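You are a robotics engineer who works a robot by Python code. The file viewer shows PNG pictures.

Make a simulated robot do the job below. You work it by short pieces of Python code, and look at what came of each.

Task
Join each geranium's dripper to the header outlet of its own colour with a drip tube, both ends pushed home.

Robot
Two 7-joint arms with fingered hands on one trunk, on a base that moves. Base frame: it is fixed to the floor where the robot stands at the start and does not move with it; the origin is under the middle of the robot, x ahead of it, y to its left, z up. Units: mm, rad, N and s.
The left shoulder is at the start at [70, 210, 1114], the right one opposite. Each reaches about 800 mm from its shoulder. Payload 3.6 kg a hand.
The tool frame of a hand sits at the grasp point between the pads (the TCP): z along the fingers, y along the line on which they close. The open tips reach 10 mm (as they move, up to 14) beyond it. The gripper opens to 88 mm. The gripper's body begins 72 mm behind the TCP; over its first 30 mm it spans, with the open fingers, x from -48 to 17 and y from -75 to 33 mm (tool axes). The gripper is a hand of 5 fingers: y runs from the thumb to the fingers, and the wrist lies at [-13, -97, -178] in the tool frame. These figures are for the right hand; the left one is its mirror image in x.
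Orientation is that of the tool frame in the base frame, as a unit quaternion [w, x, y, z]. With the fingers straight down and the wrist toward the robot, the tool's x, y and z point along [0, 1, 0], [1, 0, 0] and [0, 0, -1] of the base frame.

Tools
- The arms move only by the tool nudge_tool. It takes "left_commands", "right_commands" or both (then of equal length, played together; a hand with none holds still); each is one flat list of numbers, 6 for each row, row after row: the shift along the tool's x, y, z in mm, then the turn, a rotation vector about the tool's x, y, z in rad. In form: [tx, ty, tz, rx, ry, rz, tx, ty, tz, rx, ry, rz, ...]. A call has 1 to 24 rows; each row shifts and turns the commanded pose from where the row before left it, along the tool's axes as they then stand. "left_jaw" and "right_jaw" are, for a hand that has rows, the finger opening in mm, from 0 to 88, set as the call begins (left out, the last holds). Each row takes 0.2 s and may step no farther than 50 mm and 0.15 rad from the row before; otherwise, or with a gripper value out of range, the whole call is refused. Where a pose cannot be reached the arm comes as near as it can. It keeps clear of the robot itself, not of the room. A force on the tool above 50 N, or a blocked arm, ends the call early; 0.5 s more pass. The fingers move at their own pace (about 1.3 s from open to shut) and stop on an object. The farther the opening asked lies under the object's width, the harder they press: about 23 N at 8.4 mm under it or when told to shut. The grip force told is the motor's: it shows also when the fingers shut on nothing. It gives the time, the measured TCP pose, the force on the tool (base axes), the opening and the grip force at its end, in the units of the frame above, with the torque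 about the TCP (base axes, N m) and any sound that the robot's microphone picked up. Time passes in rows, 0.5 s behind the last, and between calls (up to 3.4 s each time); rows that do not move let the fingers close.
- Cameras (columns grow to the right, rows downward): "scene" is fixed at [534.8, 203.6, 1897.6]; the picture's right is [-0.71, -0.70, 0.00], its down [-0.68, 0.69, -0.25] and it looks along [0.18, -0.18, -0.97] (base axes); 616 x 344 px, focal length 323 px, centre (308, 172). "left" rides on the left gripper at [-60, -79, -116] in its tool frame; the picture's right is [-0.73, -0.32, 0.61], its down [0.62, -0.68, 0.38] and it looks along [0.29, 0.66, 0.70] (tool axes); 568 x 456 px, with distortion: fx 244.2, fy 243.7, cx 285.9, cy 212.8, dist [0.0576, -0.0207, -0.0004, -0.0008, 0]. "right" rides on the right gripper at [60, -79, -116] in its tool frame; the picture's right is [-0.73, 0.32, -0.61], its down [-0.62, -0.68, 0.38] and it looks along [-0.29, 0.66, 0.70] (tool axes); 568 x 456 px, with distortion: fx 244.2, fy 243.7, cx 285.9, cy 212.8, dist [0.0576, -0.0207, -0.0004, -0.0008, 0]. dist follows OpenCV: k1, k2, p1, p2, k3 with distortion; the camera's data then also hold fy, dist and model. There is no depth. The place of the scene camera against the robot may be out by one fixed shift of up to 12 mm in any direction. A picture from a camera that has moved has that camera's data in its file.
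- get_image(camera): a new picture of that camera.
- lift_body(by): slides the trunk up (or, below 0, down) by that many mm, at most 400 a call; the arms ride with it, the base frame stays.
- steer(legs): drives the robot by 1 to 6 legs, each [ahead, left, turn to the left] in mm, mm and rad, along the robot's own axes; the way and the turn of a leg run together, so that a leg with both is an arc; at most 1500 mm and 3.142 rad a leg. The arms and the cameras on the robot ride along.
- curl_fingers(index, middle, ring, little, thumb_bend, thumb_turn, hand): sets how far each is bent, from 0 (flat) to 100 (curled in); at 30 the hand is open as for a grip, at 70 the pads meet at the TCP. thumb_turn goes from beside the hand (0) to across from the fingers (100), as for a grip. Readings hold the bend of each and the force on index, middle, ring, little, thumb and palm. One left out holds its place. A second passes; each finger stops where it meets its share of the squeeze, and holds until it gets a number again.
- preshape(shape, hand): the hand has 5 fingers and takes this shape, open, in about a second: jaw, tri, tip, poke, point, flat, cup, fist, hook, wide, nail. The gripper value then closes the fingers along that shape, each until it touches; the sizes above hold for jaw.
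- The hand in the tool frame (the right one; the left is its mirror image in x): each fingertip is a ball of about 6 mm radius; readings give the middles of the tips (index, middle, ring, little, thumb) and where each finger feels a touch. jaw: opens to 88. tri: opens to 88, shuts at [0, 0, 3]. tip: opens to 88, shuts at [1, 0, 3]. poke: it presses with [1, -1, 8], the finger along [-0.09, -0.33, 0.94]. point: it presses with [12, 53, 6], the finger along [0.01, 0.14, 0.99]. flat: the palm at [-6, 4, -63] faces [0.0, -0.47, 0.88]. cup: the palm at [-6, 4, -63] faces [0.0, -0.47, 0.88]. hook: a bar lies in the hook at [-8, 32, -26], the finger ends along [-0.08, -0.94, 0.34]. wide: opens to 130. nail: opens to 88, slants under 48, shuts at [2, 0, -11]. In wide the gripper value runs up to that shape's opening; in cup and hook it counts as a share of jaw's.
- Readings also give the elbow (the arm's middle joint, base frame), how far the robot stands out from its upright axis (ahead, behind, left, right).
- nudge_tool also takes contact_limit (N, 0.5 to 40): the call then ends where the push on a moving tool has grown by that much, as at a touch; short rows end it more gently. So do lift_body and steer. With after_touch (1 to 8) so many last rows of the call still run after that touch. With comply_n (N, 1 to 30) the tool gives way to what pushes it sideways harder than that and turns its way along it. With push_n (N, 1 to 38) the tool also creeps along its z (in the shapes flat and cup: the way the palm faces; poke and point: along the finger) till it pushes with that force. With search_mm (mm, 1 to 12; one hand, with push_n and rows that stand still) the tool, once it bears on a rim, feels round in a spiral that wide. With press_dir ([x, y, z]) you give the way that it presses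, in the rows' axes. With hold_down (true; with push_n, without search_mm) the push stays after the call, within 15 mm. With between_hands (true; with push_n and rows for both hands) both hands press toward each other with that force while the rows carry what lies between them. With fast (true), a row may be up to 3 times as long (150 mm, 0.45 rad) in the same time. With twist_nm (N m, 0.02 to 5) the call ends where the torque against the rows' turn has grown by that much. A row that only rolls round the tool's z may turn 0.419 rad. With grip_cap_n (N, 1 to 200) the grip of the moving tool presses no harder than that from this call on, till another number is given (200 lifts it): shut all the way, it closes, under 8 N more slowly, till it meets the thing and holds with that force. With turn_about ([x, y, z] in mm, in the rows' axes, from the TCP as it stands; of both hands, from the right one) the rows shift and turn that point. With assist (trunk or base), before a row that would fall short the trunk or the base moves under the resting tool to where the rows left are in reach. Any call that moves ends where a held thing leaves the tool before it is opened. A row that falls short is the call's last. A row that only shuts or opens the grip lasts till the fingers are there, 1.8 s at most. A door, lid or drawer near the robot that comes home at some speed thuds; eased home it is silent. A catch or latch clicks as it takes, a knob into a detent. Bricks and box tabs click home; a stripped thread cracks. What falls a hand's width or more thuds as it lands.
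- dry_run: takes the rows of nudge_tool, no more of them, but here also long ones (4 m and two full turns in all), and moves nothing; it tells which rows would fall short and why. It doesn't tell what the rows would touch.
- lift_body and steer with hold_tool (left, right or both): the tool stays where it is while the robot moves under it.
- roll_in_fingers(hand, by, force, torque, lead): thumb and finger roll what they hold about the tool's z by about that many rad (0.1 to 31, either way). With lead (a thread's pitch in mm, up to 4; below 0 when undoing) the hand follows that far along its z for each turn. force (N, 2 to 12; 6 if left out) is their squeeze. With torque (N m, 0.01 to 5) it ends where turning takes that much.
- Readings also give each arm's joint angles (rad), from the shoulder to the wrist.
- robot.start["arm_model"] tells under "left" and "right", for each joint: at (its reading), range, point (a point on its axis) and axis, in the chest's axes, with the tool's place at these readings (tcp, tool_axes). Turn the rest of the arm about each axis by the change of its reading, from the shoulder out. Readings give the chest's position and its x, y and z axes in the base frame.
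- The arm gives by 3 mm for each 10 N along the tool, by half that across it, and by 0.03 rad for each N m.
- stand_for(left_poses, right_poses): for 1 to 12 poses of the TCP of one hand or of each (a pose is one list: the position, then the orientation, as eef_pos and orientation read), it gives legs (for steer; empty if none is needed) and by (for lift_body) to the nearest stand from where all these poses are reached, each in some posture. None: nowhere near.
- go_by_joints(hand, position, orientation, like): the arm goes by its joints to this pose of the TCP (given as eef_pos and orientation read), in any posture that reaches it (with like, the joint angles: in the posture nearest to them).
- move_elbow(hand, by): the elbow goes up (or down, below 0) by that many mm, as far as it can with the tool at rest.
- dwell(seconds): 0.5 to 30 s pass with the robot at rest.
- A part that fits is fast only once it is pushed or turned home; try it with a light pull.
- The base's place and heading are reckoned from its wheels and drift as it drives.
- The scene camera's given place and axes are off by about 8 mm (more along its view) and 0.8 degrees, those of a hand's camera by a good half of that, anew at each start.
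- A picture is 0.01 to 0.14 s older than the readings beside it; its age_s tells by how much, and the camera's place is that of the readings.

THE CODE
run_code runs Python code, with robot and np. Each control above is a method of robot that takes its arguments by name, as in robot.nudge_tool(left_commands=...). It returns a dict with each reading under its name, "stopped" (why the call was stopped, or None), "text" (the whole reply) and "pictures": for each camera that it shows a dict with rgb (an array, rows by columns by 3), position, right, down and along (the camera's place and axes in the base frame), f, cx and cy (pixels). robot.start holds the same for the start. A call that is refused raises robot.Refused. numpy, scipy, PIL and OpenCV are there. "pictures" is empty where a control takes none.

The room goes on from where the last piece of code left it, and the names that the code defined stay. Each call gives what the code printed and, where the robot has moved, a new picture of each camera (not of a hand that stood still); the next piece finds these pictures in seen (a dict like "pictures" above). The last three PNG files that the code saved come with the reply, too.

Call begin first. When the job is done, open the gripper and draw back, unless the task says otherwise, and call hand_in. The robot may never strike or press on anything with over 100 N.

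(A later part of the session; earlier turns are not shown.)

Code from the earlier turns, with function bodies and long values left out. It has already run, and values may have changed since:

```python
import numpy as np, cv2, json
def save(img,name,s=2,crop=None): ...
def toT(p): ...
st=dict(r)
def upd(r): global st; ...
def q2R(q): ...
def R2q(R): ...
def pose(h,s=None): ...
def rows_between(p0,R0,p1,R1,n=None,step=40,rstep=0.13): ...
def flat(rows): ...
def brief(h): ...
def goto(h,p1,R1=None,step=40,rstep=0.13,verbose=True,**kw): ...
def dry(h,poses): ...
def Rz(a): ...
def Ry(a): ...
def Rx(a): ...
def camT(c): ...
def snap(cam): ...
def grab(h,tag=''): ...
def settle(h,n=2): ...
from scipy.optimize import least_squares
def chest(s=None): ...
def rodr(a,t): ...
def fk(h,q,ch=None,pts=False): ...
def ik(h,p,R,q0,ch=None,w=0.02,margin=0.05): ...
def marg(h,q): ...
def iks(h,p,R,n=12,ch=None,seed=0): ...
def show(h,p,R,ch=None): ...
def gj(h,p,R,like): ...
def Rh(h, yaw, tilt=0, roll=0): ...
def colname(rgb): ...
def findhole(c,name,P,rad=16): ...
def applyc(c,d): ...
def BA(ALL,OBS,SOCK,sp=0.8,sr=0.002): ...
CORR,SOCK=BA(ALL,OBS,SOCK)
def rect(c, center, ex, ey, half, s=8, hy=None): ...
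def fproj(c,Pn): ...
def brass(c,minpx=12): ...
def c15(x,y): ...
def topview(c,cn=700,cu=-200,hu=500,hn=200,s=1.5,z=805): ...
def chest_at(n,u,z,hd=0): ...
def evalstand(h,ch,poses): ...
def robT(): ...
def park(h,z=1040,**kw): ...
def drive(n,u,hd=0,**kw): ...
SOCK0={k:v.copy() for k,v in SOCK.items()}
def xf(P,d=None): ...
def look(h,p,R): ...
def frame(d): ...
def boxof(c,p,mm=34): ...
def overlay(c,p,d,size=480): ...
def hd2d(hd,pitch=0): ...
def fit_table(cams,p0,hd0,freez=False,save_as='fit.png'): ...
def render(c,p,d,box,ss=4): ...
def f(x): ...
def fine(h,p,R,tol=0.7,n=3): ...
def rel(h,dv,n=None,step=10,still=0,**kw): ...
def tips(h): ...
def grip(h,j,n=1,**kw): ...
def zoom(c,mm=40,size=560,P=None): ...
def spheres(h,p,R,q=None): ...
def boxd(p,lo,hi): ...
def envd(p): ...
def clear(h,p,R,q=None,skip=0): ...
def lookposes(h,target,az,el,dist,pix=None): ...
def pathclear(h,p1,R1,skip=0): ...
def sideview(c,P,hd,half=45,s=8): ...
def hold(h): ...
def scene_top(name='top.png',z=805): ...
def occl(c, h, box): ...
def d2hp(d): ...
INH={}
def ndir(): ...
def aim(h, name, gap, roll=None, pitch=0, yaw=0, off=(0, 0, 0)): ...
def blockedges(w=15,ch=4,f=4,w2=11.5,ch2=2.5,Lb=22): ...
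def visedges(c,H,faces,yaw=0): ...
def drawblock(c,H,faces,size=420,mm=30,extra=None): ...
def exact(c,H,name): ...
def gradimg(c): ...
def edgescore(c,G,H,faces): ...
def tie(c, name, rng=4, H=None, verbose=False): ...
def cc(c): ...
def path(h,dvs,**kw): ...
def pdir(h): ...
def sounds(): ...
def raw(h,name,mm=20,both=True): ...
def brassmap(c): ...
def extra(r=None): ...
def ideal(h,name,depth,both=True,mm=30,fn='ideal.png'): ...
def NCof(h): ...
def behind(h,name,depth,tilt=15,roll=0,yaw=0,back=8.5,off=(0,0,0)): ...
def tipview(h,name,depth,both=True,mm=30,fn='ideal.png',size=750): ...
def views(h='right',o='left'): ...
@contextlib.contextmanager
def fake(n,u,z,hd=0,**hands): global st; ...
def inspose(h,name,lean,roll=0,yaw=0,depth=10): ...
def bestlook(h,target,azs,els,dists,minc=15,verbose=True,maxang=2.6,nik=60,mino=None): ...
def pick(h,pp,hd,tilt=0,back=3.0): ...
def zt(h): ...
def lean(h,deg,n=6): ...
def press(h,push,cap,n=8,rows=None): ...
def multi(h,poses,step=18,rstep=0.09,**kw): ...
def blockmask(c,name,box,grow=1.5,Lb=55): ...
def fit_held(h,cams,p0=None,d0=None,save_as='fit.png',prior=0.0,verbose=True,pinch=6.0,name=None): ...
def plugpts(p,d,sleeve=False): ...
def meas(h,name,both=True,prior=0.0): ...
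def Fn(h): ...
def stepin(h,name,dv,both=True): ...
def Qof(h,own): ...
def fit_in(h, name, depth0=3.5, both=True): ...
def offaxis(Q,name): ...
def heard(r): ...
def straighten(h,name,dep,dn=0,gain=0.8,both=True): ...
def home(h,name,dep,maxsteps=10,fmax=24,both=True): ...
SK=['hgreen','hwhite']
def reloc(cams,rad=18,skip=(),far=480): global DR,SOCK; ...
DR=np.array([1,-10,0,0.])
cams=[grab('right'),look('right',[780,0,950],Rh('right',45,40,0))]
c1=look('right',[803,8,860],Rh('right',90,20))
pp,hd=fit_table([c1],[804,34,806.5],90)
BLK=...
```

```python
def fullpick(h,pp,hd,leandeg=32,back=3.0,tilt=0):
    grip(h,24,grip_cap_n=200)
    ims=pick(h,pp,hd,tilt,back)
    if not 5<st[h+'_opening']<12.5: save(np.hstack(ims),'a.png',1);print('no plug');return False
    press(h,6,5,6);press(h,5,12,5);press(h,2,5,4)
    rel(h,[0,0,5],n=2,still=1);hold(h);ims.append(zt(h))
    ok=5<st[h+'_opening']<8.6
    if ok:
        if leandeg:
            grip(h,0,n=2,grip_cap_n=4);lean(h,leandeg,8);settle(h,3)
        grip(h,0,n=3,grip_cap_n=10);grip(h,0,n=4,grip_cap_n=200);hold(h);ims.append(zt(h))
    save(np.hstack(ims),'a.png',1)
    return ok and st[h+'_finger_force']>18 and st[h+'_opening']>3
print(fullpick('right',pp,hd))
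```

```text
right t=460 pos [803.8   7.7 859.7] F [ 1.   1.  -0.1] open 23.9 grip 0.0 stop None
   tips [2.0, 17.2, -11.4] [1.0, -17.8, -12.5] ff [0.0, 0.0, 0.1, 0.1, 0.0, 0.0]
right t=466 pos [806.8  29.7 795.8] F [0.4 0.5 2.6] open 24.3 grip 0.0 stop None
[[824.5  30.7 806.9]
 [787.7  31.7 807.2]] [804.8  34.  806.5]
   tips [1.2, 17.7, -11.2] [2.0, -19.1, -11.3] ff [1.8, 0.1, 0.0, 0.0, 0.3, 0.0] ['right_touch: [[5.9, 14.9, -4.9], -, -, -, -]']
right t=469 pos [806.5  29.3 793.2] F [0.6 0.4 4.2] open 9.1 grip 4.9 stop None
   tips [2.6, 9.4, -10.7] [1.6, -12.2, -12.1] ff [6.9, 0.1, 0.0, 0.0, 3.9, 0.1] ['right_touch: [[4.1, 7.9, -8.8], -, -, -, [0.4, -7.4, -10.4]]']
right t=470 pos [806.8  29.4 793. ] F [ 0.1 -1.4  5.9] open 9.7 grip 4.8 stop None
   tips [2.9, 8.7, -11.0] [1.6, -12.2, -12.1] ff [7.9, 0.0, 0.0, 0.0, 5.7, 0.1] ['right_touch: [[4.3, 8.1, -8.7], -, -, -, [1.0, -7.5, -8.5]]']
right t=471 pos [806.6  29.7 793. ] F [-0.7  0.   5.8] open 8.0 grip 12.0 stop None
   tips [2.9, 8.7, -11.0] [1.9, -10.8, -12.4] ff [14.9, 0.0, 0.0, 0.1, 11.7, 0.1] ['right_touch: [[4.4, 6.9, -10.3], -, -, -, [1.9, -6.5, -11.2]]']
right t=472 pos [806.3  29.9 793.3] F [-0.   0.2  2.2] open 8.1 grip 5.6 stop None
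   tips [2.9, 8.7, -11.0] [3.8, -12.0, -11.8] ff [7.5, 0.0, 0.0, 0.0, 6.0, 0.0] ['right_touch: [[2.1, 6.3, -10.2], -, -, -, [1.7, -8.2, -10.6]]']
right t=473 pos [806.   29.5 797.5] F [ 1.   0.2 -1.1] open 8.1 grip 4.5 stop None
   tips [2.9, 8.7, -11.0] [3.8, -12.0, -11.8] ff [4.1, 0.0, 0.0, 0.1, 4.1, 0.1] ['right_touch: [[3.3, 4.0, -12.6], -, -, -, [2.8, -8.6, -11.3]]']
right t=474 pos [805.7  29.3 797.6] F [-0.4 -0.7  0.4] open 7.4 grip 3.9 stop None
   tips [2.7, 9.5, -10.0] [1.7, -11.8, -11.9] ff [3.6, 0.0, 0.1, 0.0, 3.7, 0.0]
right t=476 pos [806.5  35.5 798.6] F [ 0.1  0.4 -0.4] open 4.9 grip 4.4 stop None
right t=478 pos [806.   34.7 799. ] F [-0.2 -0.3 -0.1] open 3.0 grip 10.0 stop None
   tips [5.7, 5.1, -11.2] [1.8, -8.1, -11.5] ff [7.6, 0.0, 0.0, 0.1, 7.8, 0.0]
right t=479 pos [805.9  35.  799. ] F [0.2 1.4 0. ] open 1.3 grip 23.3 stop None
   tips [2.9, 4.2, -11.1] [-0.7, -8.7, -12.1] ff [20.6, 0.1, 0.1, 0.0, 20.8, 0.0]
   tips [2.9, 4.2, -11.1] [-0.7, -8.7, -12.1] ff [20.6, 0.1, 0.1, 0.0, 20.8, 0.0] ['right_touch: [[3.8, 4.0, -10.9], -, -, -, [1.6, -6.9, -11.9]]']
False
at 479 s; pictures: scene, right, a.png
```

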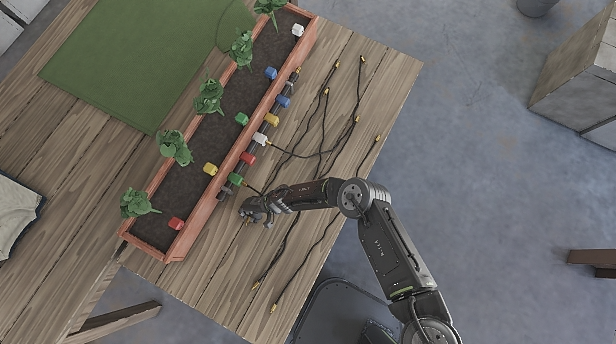

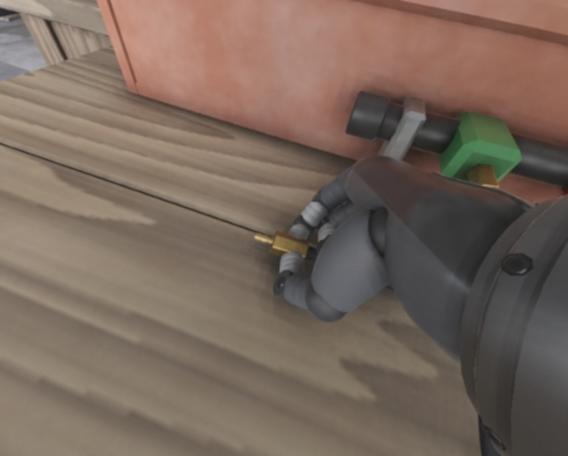

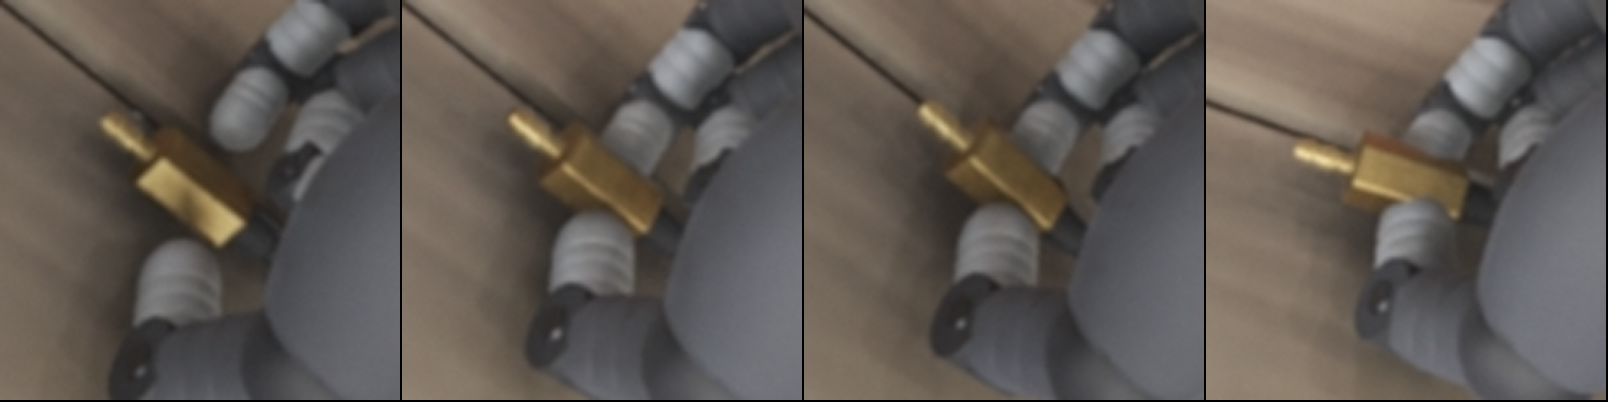

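```python
grip('right',0,n=3,grip_cap_n=5);a_=zt('right')
rel('right',[0,0,-2],n=1)
grip('right',24,n=2,grip_cap_n=200)
rel('right',[0,0,25],n=2)
c1=look('right',[803,8,860],Rh('right',90,20))
pp,hd=fit_table([c1],[804,34,806.5],90)
def fullpick(h,pp,hd,leandeg=26,back=3.0,tilt=0):
    grip(h,24,grip_cap_n=200)
    ims=pick(h,pp,hd,tilt,back)
    if not 5<st[h+'_opening']<12.5: save(np.hstack(ims),'a.png',1);print('no plug');return False
    press(h,6,5,6);press(h,5,12,5);press(h,2,5,4)
    rel(h,[0,0,5],n=2,still=1);hold(h);ims.append(zt(h))
    ok=5<st[h+'_opening']<8.6
    if ok:
        if leandeg:
            grip(h,0,n=2,grip_cap_n=4);lean(h,leandeg,8);settle(h,3);hold(h)
        grip(h,0,n=3,grip_cap_n=10);grip(h,0,n=4,grip_cap_n=200);hold(h);ims.append(zt(h))
    save(np.hstack(ims),'a.png',1)
    return ok and st[h+'_finger_force']>18 and st[h+'_opening']>3
print(fullpick('right',pp,hd,27))
```

```text
right t=480 pos [806.   34.9 799.1] F [-0.1  0.1 -1. ] open 1.3 grip 5.0 stop None
   tips [2.4, 4.9, -9.5] [0.8, -8.5, -12.5] ff [6.1, 0.0, 0.0, 0.0, 6.4, 0.0]
right t=481 pos [807.1  33.9 796.3] F [ 0.3 -0.7  1.7] open 0.5 grip 5.5 stop None
right t=482 pos [805.5  35.  798. ] F [-0.3 -1.1  2.3] open 25.1 grip 0.0 stop None
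   tips [2.3, 18.2, -9.2] [1.8, -19.3, -11.4] ff [0.0, 0.0, 0.1, 0.0, 0.0, 0.1]
right t=483 pos [805.7  35.4 820.6] F [-0.   0.2 -0.1] open 24.1 grip 0.1 stop None
plug [809.7  35.4 806.5] heading 88.8 cost 12.2
right t=485 pos [804.5  10.7 860.4] F [-0.5 -0.  -0.1] open 24.1 grip 0.1 stop None
   tips [2.3, 18.2, -9.2] [1.8, -19.3, -11.4] ff [0.0, 0.1, 0.1, 0.1, 0.0, 0.0]
right t=491 pos [811.4  27.9 796.9] F [-0.1  0.1  1.5] open 24.5 grip 0.1 stop None
[[829.7  29.7 806.1]
 [792.2  30.1 808.3]] [809.7  35.4 806.5]
   tips [2.3, 18.2, -9.2] [1.8, -19.3, -11.4] ff [0.9, 0.0, 0.1, 0.0, 0.1, 0.0] ['right_touch: [[5.0, 15.1, -4.4], -, -, -, -]']
right t=495 pos [811.2  28.7 794.2] F [-0.6 -0.   4.1] open 9.8 grip 4.9 stop None
   tips [2.9, 8.7, -10.5] [2.4, -14.1, -12.0] ff [6.7, 0.1, 0.0, 0.0, 4.6, 0.1] ['right_touch: [[4.1, 6.7, -8.7], -, -, -, [2.1, -9.0, -11.0]]']
right t=496 pos [811.   28.7 794. ] F [ 0.3 -0.7  5.9] open 10.0 grip 5.3 stop None
   tips [2.9, 8.7, -10.5] [1.1, -12.8, -12.1] ff [8.0, 0.0, 0.0, 0.1, 6.0, 0.0] ['right_touch: [[4.7, 7.6, -9.8], -, -, -, [2.2, -9.6, -10.3]]']
right t=498 pos [811.   29.  793.8] F [-0.5 -0.4  6.9] open 8.0 grip 12.2 stop None
   tips [3.0, 6.6, -11.7] [2.6, -12.0, -11.1] ff [13.3, 0.0, 0.0, 0.1, 12.2, 0.0] ['right_touch: [[4.0, 6.3, -9.9], -, -, -, [2.1, -7.6, -10.1]]']
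right t=499 pos [811.   29.  794.5] F [ 0.2 -0.4  3. ] open 7.3 grip 5.1 stop None
   tips [2.9, 8.1, -11.4] [2.6, -12.0, -11.1] ff [7.1, 0.0, 0.1, 0.1, 6.7, 0.0] ['right_touch: [[3.1, 6.1, -10.0], -, -, -, [2.2, -7.8, -9.2]]']
right t=500 pos [810.8  29.1 798.8] F [ 0.   0.4 -0.3] open 6.5 grip 5.4 stop None
   tips [2.9, 8.1, -11.4] [3.2, -12.8, -10.9] ff [4.1, 0.0, 0.1, 0.0, 4.1, 0.1] ['right_touch: [[2.5, 4.2, -11.3], -, -, -, [3.4, -8.0, -10.0]]']
right t=500 pos [810.7  29.  798.8] F [-0.9 -0.2  0.4] open 6.8 grip 4.1 stop None
   tips [2.7, 8.3, -10.0] [3.2, -12.8, -10.9] ff [3.8, 0.1, 0.1, 0.0, 3.6, 0.1]
right t=502 pos [810.6  34.9 798.9] F [ 0.4 -0.   0.4] open 7.6 grip 4.0 stop None
   tips [3.2, 7.9, -10.8] [3.2, -12.8, -10.9] ff [3.7, 0.0, 0.0, 0.0, 3.8, 0.1] ['right_touch: [[3.3, 3.5, -11.5], -, -, -, [1.5, -8.1, -11.1]]']
right t=504 pos [810.6  35.2 798.9] F [-0.7  0.6  0.3] open 6.8 grip 10.0 stop None
   tips [2.9, 6.3, -10.7] [0.9, -12.2, -11.9] ff [8.8, 0.0, 0.0, 0.1, 8.9, 0.1]
right t=505 pos [810.6  35.1 798.9] F [ 0.1 -0.  -0.3] open 4.8 grip 22.9 stop None
   tips [2.9, 6.3, -10.7] [0.8, -10.5, -11.6] ff [20.6, 0.0, 0.0, 0.0, 20.7, 0.0]
   tips [2.9, 6.3, -10.7] [0.8, -10.5, -11.6] ff [20.6, 0.0, 0.0, 0.0, 20.7, 0.0] ['right_touch: [[2.4, 4.5, -11.9], -, -, -, [0.6, -8.3, -11.9]]']
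True
at 505 s; pictures: scene, right, fit.png, a.png
```

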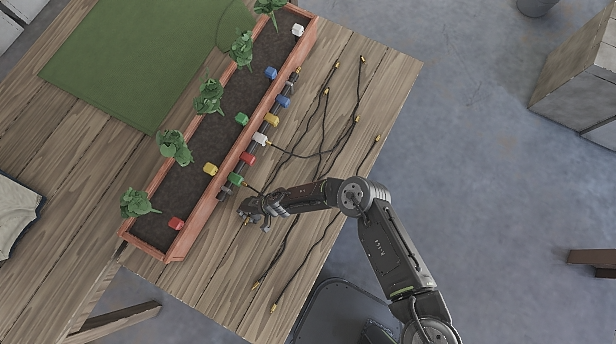

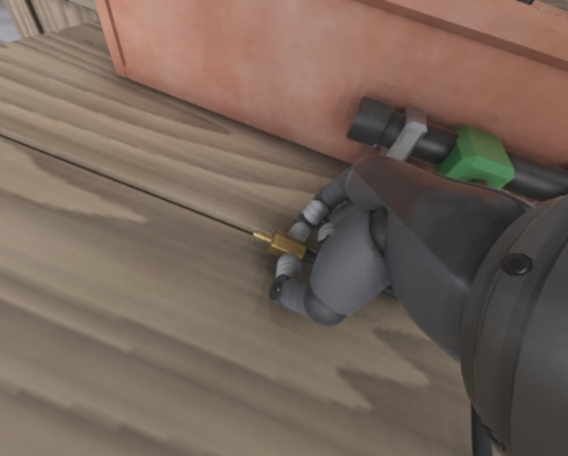

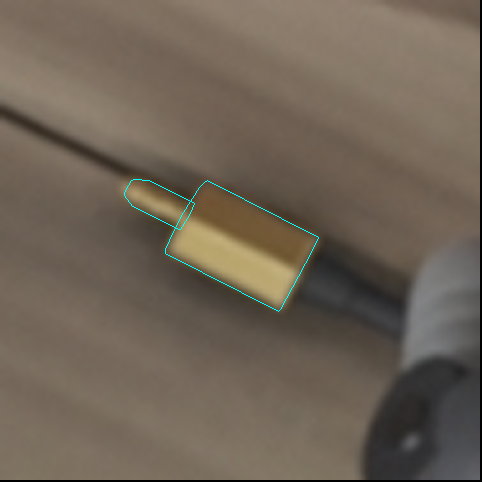

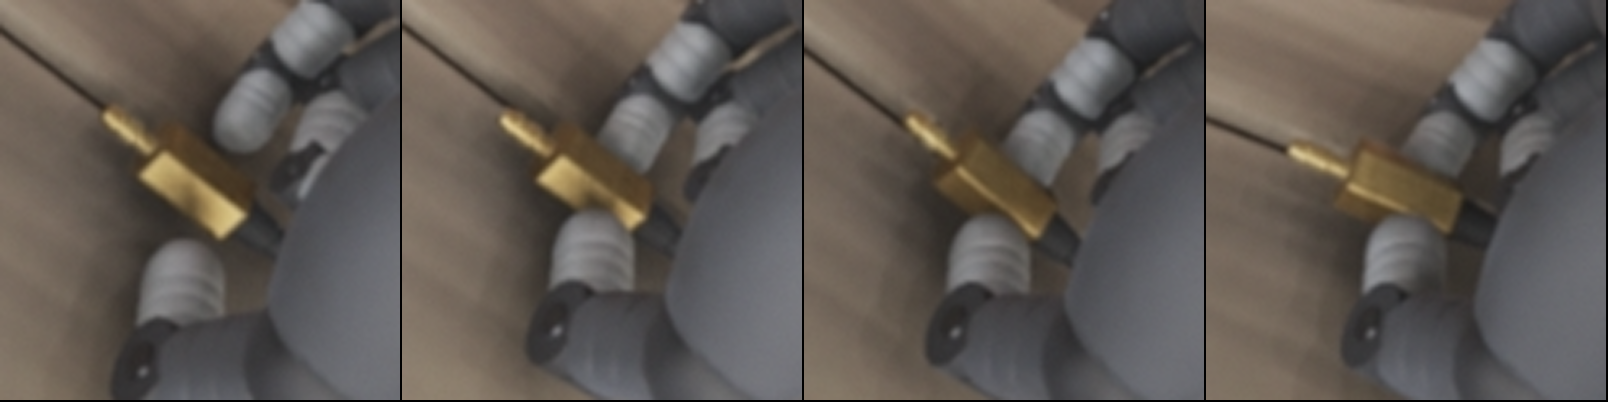

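```python
stage=(BLK[0]+[-40,330,30],BLK[1]);pc=pathclear('left',*stage);print(pc,dry('left',[stage])[:100]);assert min(pc[:2])>15
goto('left',*stage)
H=SOCK['dyellow']
WP=[([800,90,880],Rh('right',85,40)),([820,60,965],Rh('right',60,45,5)),(H+[-70,10,-5],Rh('right',20,35,10)),(H+[-50,2,-10],Rh('right',3,20,10))]
t=dry('right',WP);print(t[:200]);assert t.startswith('every')
multi('right',WP,step=22,rstep=0.11);hold('right')
pc=pathclear('left',*BLK);print(pc);assert min(pc[:2])>15
goto('left',*BLK,step=45);hold('right')
INH.pop('right',None)
cr_,cl_=grab('right'),grab('left')
p,d=fit_held('right',[tie(cr_,'dyellow',verbose=True),tie(cl_,'dyellow',verbose=True)])
```

```text
[161.8 327.9  -0. ] every row is in reach
left fingertips at the last pose, as now bent (base frame): [[623.0, 604.0, 97
left t=509 pos [765.9 410.3 996.4] F [-0.   0.2  0.4] open 28.4 grip 0.0 stop None
   err [ 0.1 -0.1  1. ] rot 0.003
every row is in reach
right fingertips at the last pose, as now bent (base frame): [[858.0, 205.0, 968.0], [835.0, 199.0, 1003.0], [821.0, 196.0, 1003.0], [810.0, 194.0, 1003.0], [852.0, 221.0, 971.0]
right t=514 pos [879.7 -38.4 957.6] F [-0.3  0.9 -0.7] open 4.9 grip 22.8 stop None
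   tips [2.9, 6.3, -10.7] [2.3, -10.4, -11.9] ff [21.2, 0.0, 0.1, 0.1, 21.3, 0.0] ['right_touch: [[3.5, 3.6, -10.8], -, -, -, [2.8, -7.6, -11.1]]']
[57.2 65.6 -0. ]
left t=516 pos [807.   80.1 965.1] F [ 0.9 -0.4  0.1] open 28.4 grip 0.0 stop None
   err [ 1.2 -0.3 -0.3] rot 0.004
   tips [2.9, 6.3, -10.7] [2.6, -10.9, -11.5] ff [21.6, 0.0, 0.0, 0.0, 21.8, 0.1] ['right_touch: [[3.7, 3.5, -10.7], -, -, -, [2.2, -8.1, -11.6]]']
tie right [ 1.2 -0.6] mm [ 0.4  0.6 -0.2]
tie left [-0.7  1.9] mm [ 1.5  0.6 -0.8]
held t=516 [884.7 -38.4 969.7] heading -1.0 pitch 16.7 | lean 2.7 side 1.1 pinch at -3.6 off [ 0.2 -0.5 -0.8] cost 160
at 516 s; pictures: scene, right, left, fit.png
```

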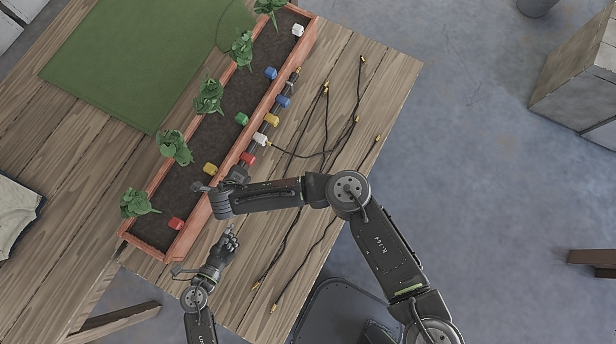

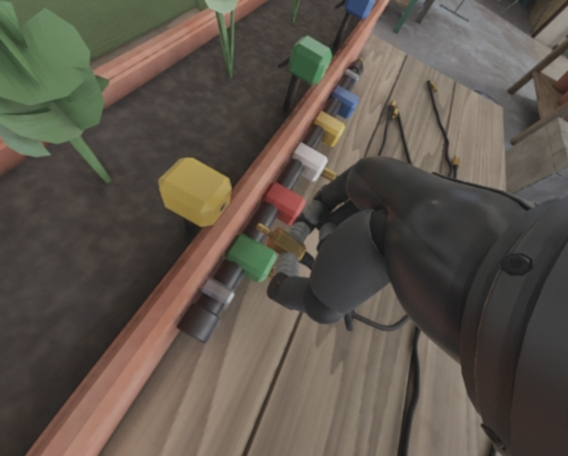

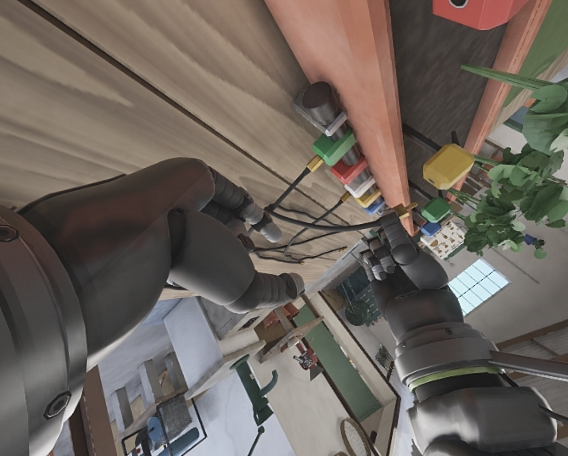

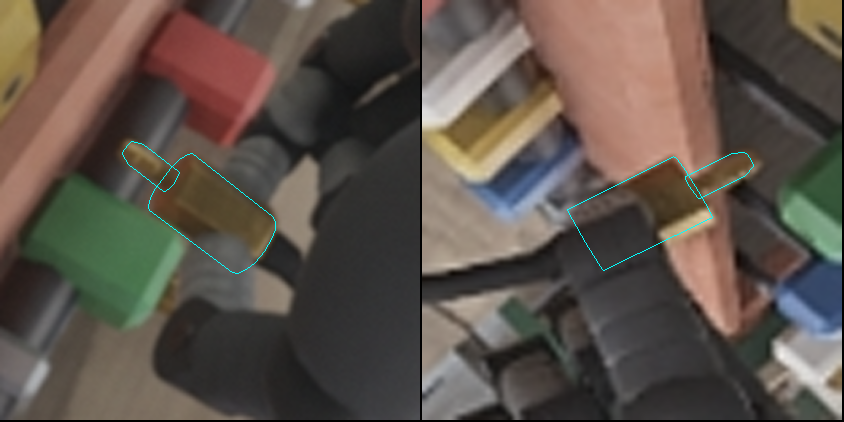

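```python
p,R=aim('right','dyellow',6,pitch=9);print(dry('right',[(p,R)])[:80]);goto('right',p,R,step=8,rstep=0.06)
e,d=meas('right','dyellow')
```

```text
every row is in reach
right fingertips at the last pose, as now bent (base frame
right t=518 pos [898.1 -41.4 954.3] F [ 0.2  0.  -0.4] open 4.8 grip 23.8 stop None
   err [ 1.2  0.  -0.7] rot 0.006
held t=518 [903.5 -41.6 967.1] heading -0.2 pitch 7.3 | lean 4.6 side 1.8 pinch at -3.2 off [ 0.1 -0.1 -0.5] cost 110
   tip-hole [-5.8 -0.6  0.4]
   body off axis [-0.5 -2.4]
at 517 s; pictures: scene, right, meas.png
```

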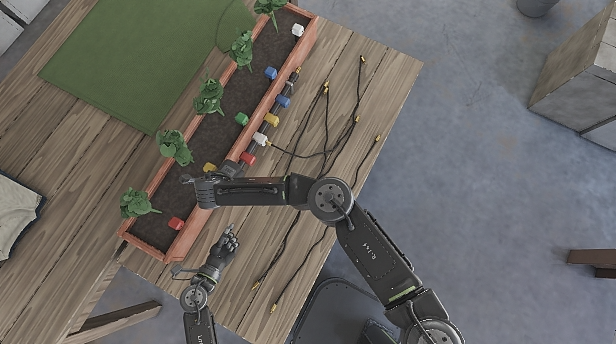

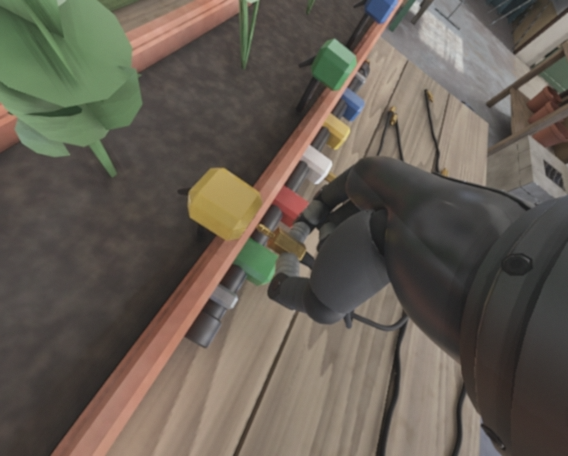

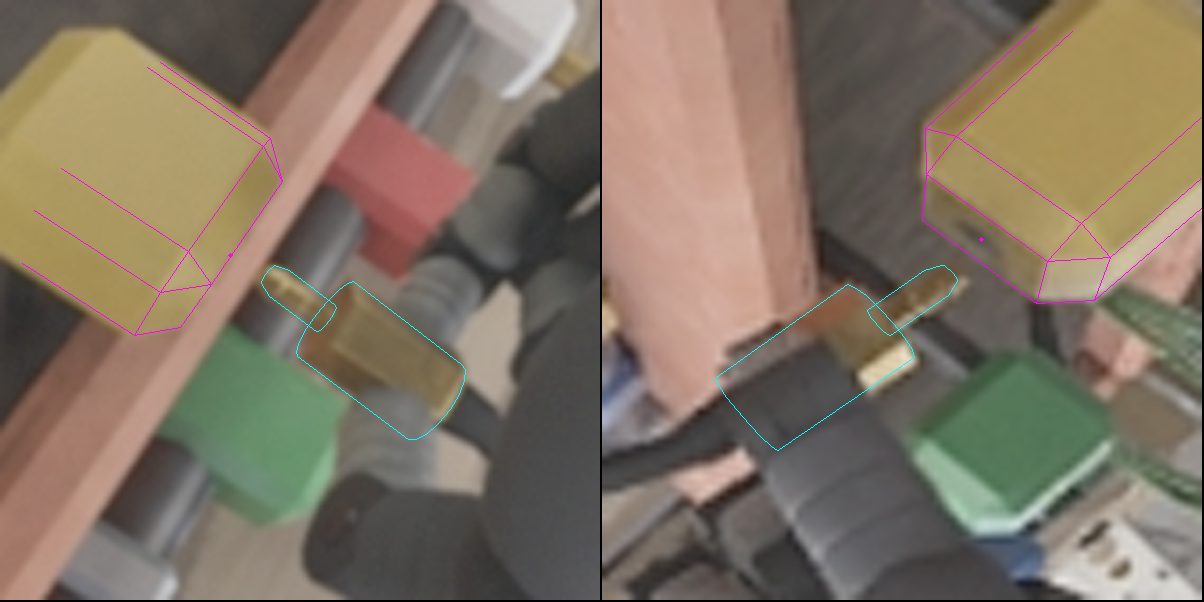

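```python
AX={}
def axview(h,name,both=True,fn='ax.png',n0=-42,n1=12,half=13,s=17,fit=None):
    o='left' if h=='right' else 'right';ims=[];H=SOCK[name];nd=ndir();AX['e']=[];AX['c']=[]
    for k in ([h,o] if both else [h]):
        c=tie(grab(k),name);v=c['position']-(H-10*nd);v/=np.linalg.norm(v);e=np.cross(v,nd);e/=np.linalg.norm(e)
        if (k!=h and e[2]<0) or (k==h and e[1]<0): e=-e
        AX['e'].append(e);AX['c'].append(c)
        im=rect(c,H+(n0+n1)/2*nd,nd,e,(n1-n0)/2,s=s,hy=half);im=(255*(im/255.)**0.6).astype(np.uint8)
        y=half*s
        for x in range(0,im.shape[1],s): cv2.line(im,(x,y),(x+3,y),(255,0,255),1)
        for nn in [-40,-30,-20,-10,0,10]:
            x=int((nn-n0)*s)
            for m in range(-half+1,half):
                cv2.line(im,(x-(3 if m%5==0 else 1),y-m*s),(x+(3 if m%5==0 else 1),y-m*s),(255,255,255),1)
            cv2.putText(im,str(nn),(x-10,12),0,0.45,(255,255,0),1)
        cv2.putText(im,k+' up=%.2f,%.2f'%(e[1],e[2]),(4,im.shape[0]-6),0,0.5,(255,255,0),1)
        if fit is not None:
            for t in [-10,10,20]:
                P=fit[0]+t*fit[1];w=P-c['position'];nr=np.cross(nd,e);P=c['position']+w*((H-c['position'])@nr)/(w@nr)-H
                cv2.circle(im,(int((P@nd-n0)*s),int(y-(P@e)*s)),3,(0,255,255),-1)
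        ims.append(im)
    axview.img=np.hstack(ims) if both else ims[0];save(axview.img,fn,1)
def off2(a,b):
    # offsets read in the two views -> (u,z)
    E=np.array([e[1:] for e in AX['e']]);return np.linalg.solve(E,[a,b])
tp,tR=pose('right');axview('right','dyellow',fit=(tp+tR@INH['right'][0],tR@INH['right'][1]))
```

```text
at 517 s; pictures: ax.png
```

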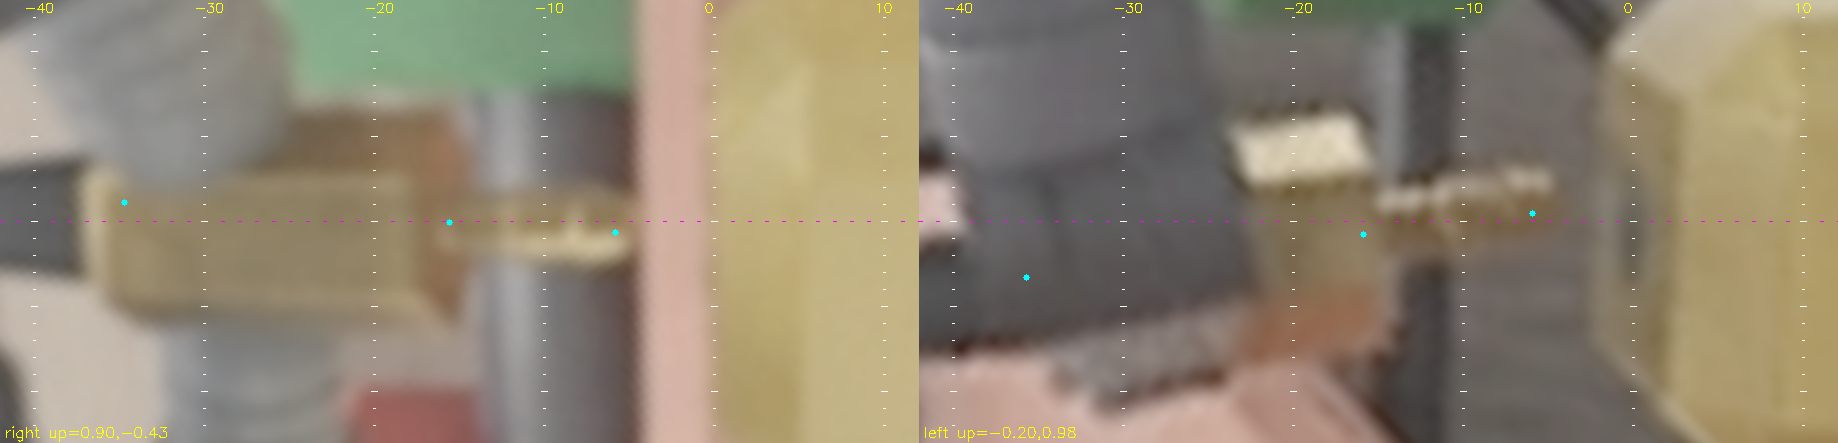

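```python
path('right',[[1.5,-0.2,-0.7]]*2+[[0,0,0]])
axview('right','dyellow')
```

```text
right t=518 pos [901.4 -42.3 954.5] F [-1.2 -0.1 -0.8] open 4.8 grip 22.8 stop None
at 518 s; pictures: scene, ax.png
```

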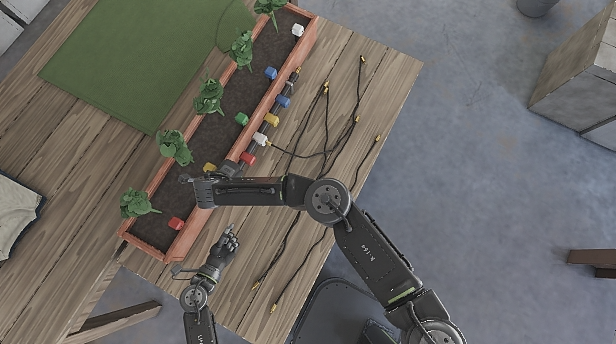

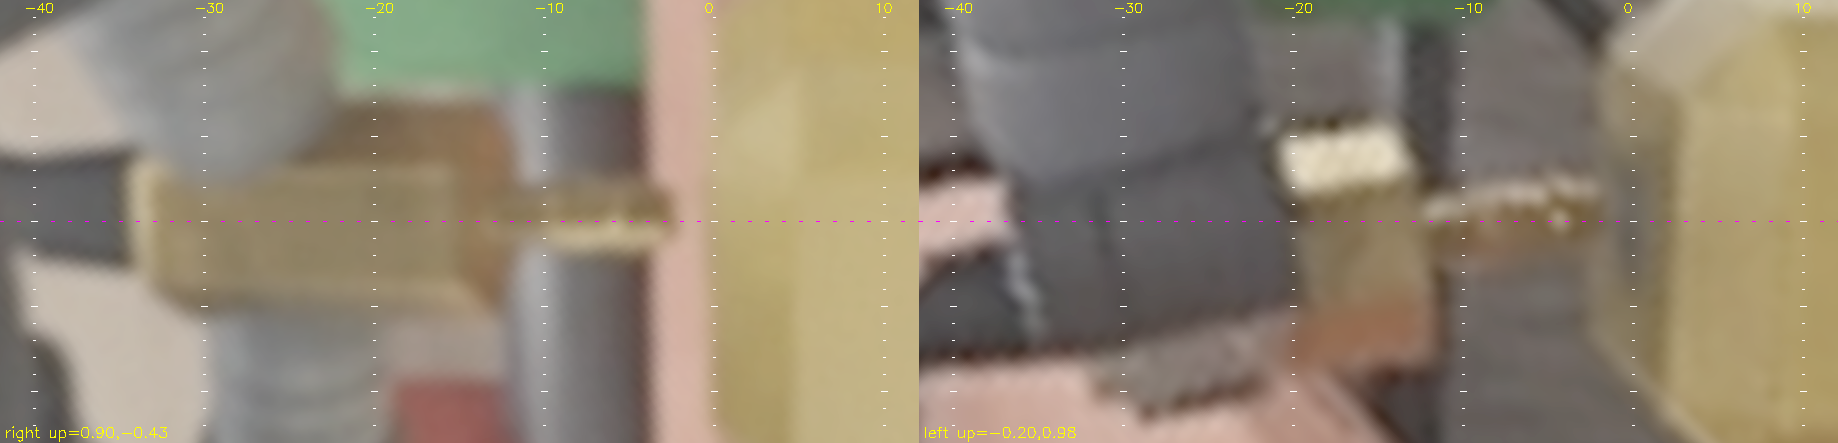

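```python
path('right',[[0.5,-0.5,-0.9]]+[[1,0,0]]*7,contact_limit=5)
axview('right','dyellow')
```

```text
right t=521 pos [906.3 -43.3 952.5] F [-3.9 -0.2 -1.2] open 4.7 grip 23.3 stop stopped in row 8 (right hand): the force on the tool changed by as much as was asked; the commanded pose now lies on the row's line, as far along as the tool got
at 521 s; pictures: scene, right, ax.png
```

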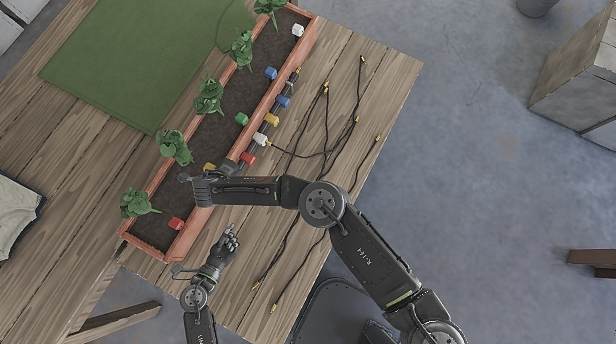

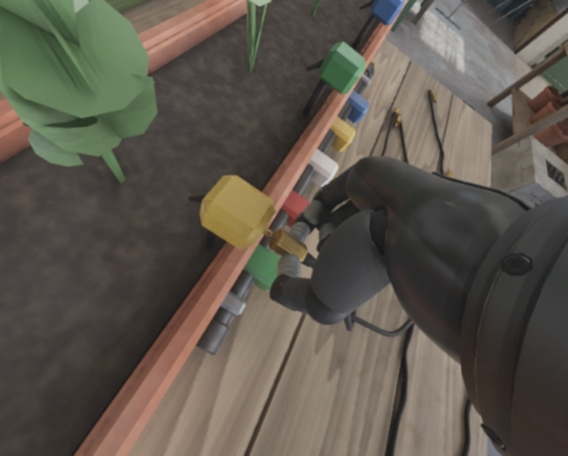

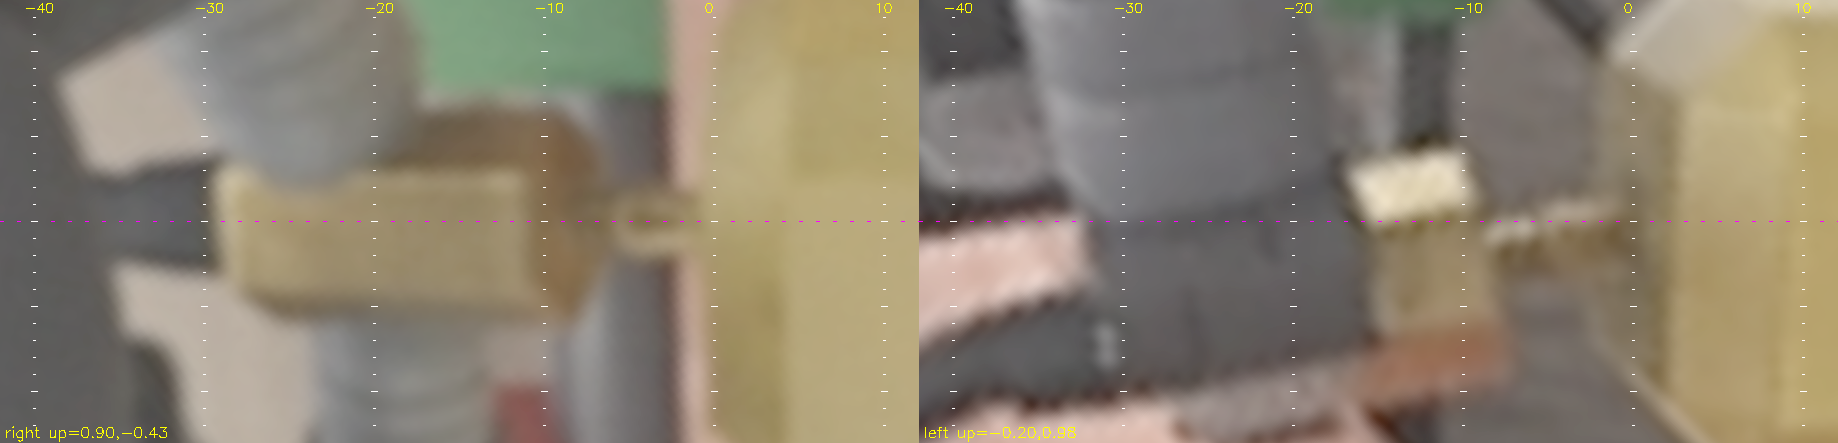

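```python
print(off2(0.3,-4.8))
path('right',[[0,0.36,0.88]]*6+[[0,0,0]]*3,push_n=4.5,press_dir=pdir('right'));print(Fn('right'))
axview('right','dyellow')
```

```text
[-2.2 -5.3]
right t=523 pos [907.8 -42.7 957.6] F [-5.5 -2.1 -2.2] open 5.0 grip 22.6 stop None
[-5.2 -1.6 -2.7]
at 523 s; pictures: scene, right, ax.png
```

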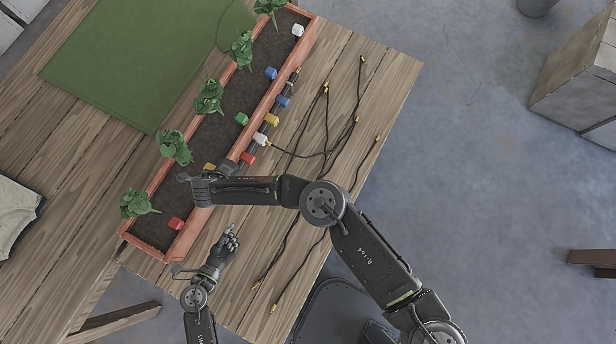

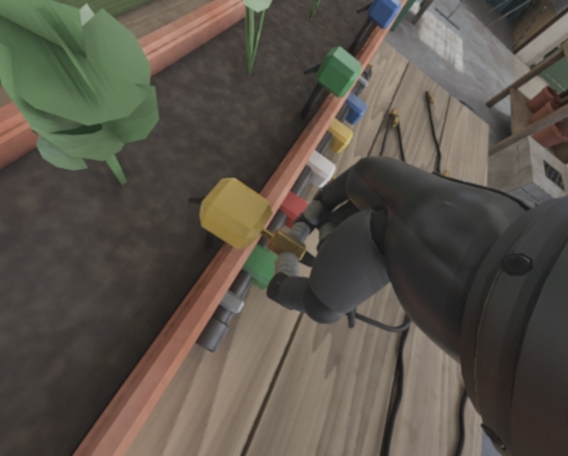

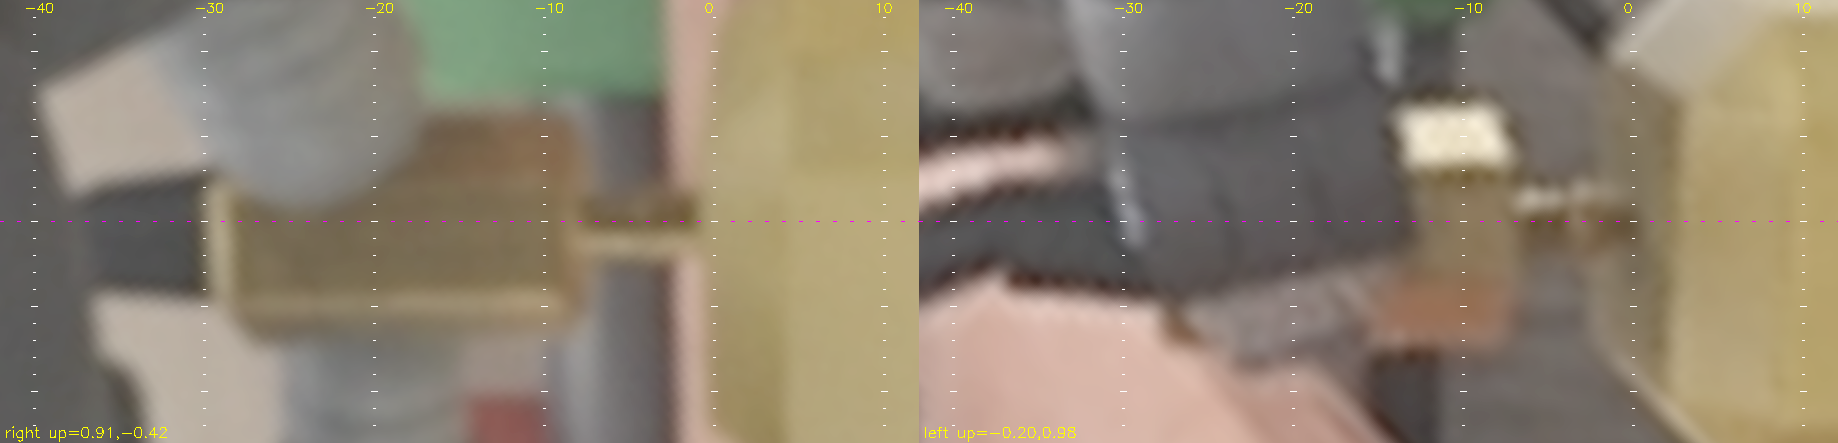

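```python
def stage1(h,name,dep=2.5,maxsteps=7,both=True):
    for i in range(maxsteps):
        p,d,Q,dep=fit_in(h,name,dep,both)
        if (Q-p)@d>3.0 or dep>8.5: break
        oa=offaxis(p-4*d,name);mv=-np.clip(oa*0.9,-2,2)+(2.0 if np.linalg.norm(oa)<1.5 else 0.8)*ndir()
        st.pop(h+'_mean force',None)
        r=path(h,[mv/2]*2+[[0,0,0]]*2);print('   moved',mv,'F',Fn(h),heard(r))
        if r['stopped'] or heard(r) or np.hypot(*Fn(h)[1:])>6: break
    return dep
dep=stage1('right','dyellow');axview('right','dyellow')
```

```text
in hole: depth 1.4 heading 0.3 pitch 1.5 pinch at -2.8 off [ 0.  -0.8 -1.2] cost 90
right t=524 pos [907.8 -41.7 958.2] F [-5.6 -2.1 -2.4] open 5.0 grip 22.6 stop None
   moved [2.  0.1 0.6] F [-5.8 -1.2 -3. ] []
in hole: depth 4.3 heading 2.4 pitch 3.5 pinch at -2.5 off [-0.   0.2  0.4] cost 91
right t=525 pos [906.9 -41.5 959.5] F [-5.4 -1.1 -3.6] open 5.0 grip 23.1 stop None
   moved [0.8 0.8 1.2] F [-5.8 -2.4 -3.1] []
in hole: depth 4.4 heading 0.7 pitch 0.1 pinch at -2.6 off [-0.   0.  -0.1] cost 64
right t=526 pos [909.7 -41.2 958.8] F [-7.9 -2.9 -2.7] open 5.0 grip 23.1 stop None
   moved [2.  0.2 0. ] F [-8.2 -1.7 -3.7] []
in hole: depth 4.8 heading 0.5 pitch -0.9 pinch at -2.5 off [ 0.  -0.1  0. ] cost 79
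right t=526 pos [909.2 -40.9 958.6] F [-9.6 -2.5 -3.6] open 4.4 grip 22.8 stop None
   moved [ 2.   0.1 -0.3] F [-9.9 -2.6 -2.8] []
in hole: depth 4.1 heading 1.7 pitch 0.3 pinch at -1.4 off [-0.   0.5  0.1] cost 90
right t=527 pos [912.  -40.8 958.4] F [-12.   -3.   -2.1] open 4.3 grip 23.4 stop None
   moved [2.  0.5 0.1] F [-12.   -2.6  -2.7] []
in hole: depth 4.9 heading 1.9 pitch 1.2 pinch at -0.2 off [-0.   0.7  0.5] cost 73
right t=528 pos [913.4 -41.2 959.8] F [-12.1  -3.3  -3.6] open 4.4 grip 22.2 stop None
   moved [2.  0.6 0.4] F [-14.1  -2.6  -3.2] []
in hole: depth 5.1 heading -0.1 pitch -3.8 pinch at 0.7 off [-0.  -0.1 -0.5] cost 82
right t=529 pos [917.  -40.5 957. ] F [-12.8  -2.5  -2.6] open 4.8 grip 23.3 stop None
   moved [ 2.  -0.1 -1.2] F [-12.4  -2.9  -1.8] []
at 529 s; pictures: scene, right, fit.png, ax.png
```

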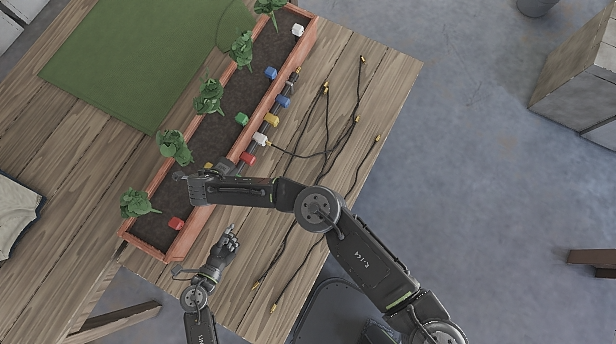

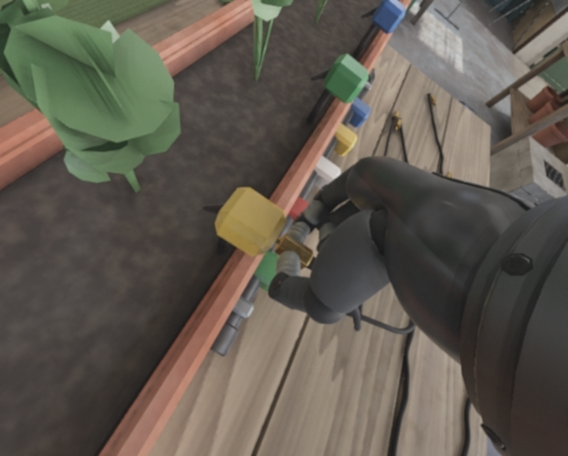

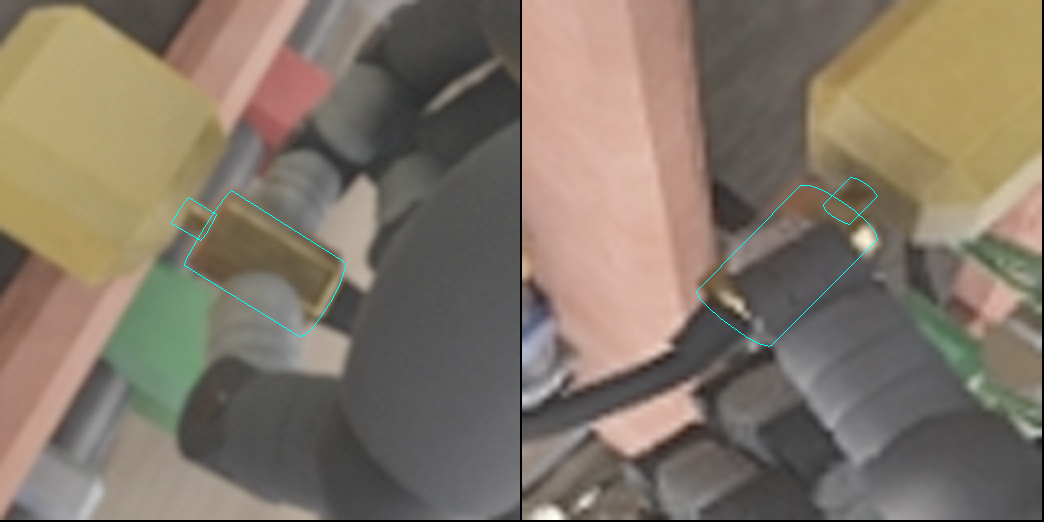

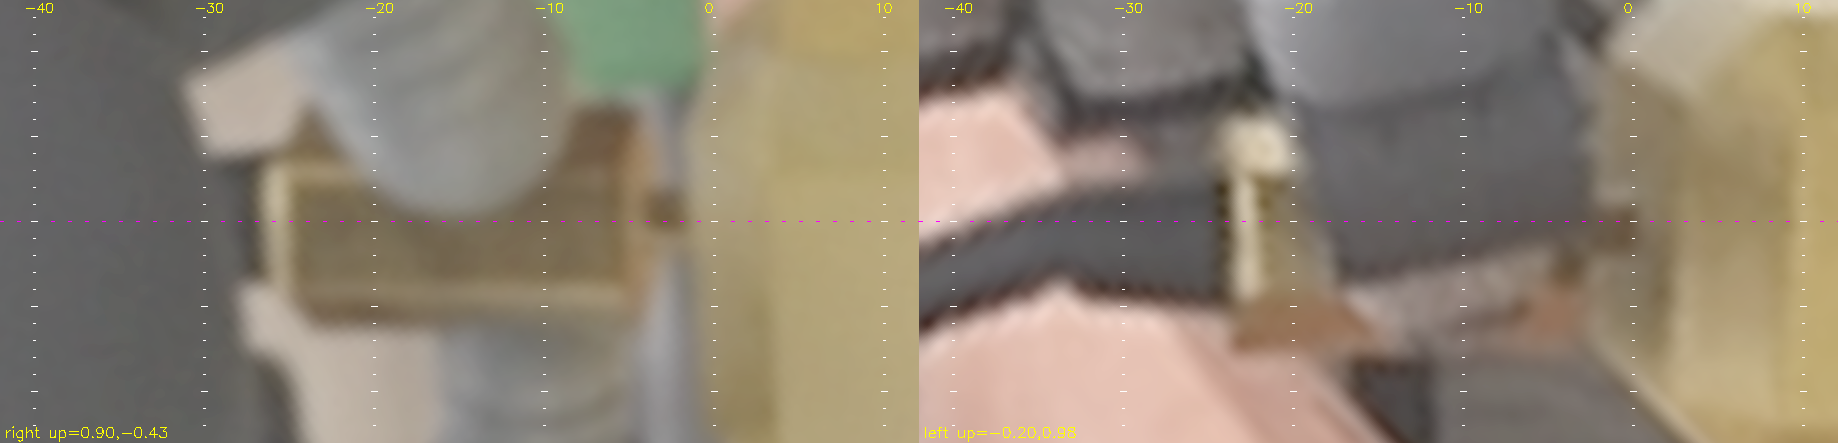

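```python
for i in range(2):
    st.pop('right_mean force',None)
    r=path('right',[[1,-0.1,0]]*2+[[0,0,0]]*2);print(Fn('right'),heard(r))
    if heard(r): break
axview('right','dyellow')
```

```text
right t=530 pos [916.8 -39.  957.9] F [-13.4  -3.7  -1.7] open 4.6 grip 22.7 stop None
[-12.6  -3.   -1.3] []
right t=531 pos [920.6 -40.  959.4] F [-13.7  -1.4  -1.5] open 4.9 grip 22.9 stop None
[-12.7  -2.2  -1.7] []
at 531 s; pictures: scene, right, ax.png
```

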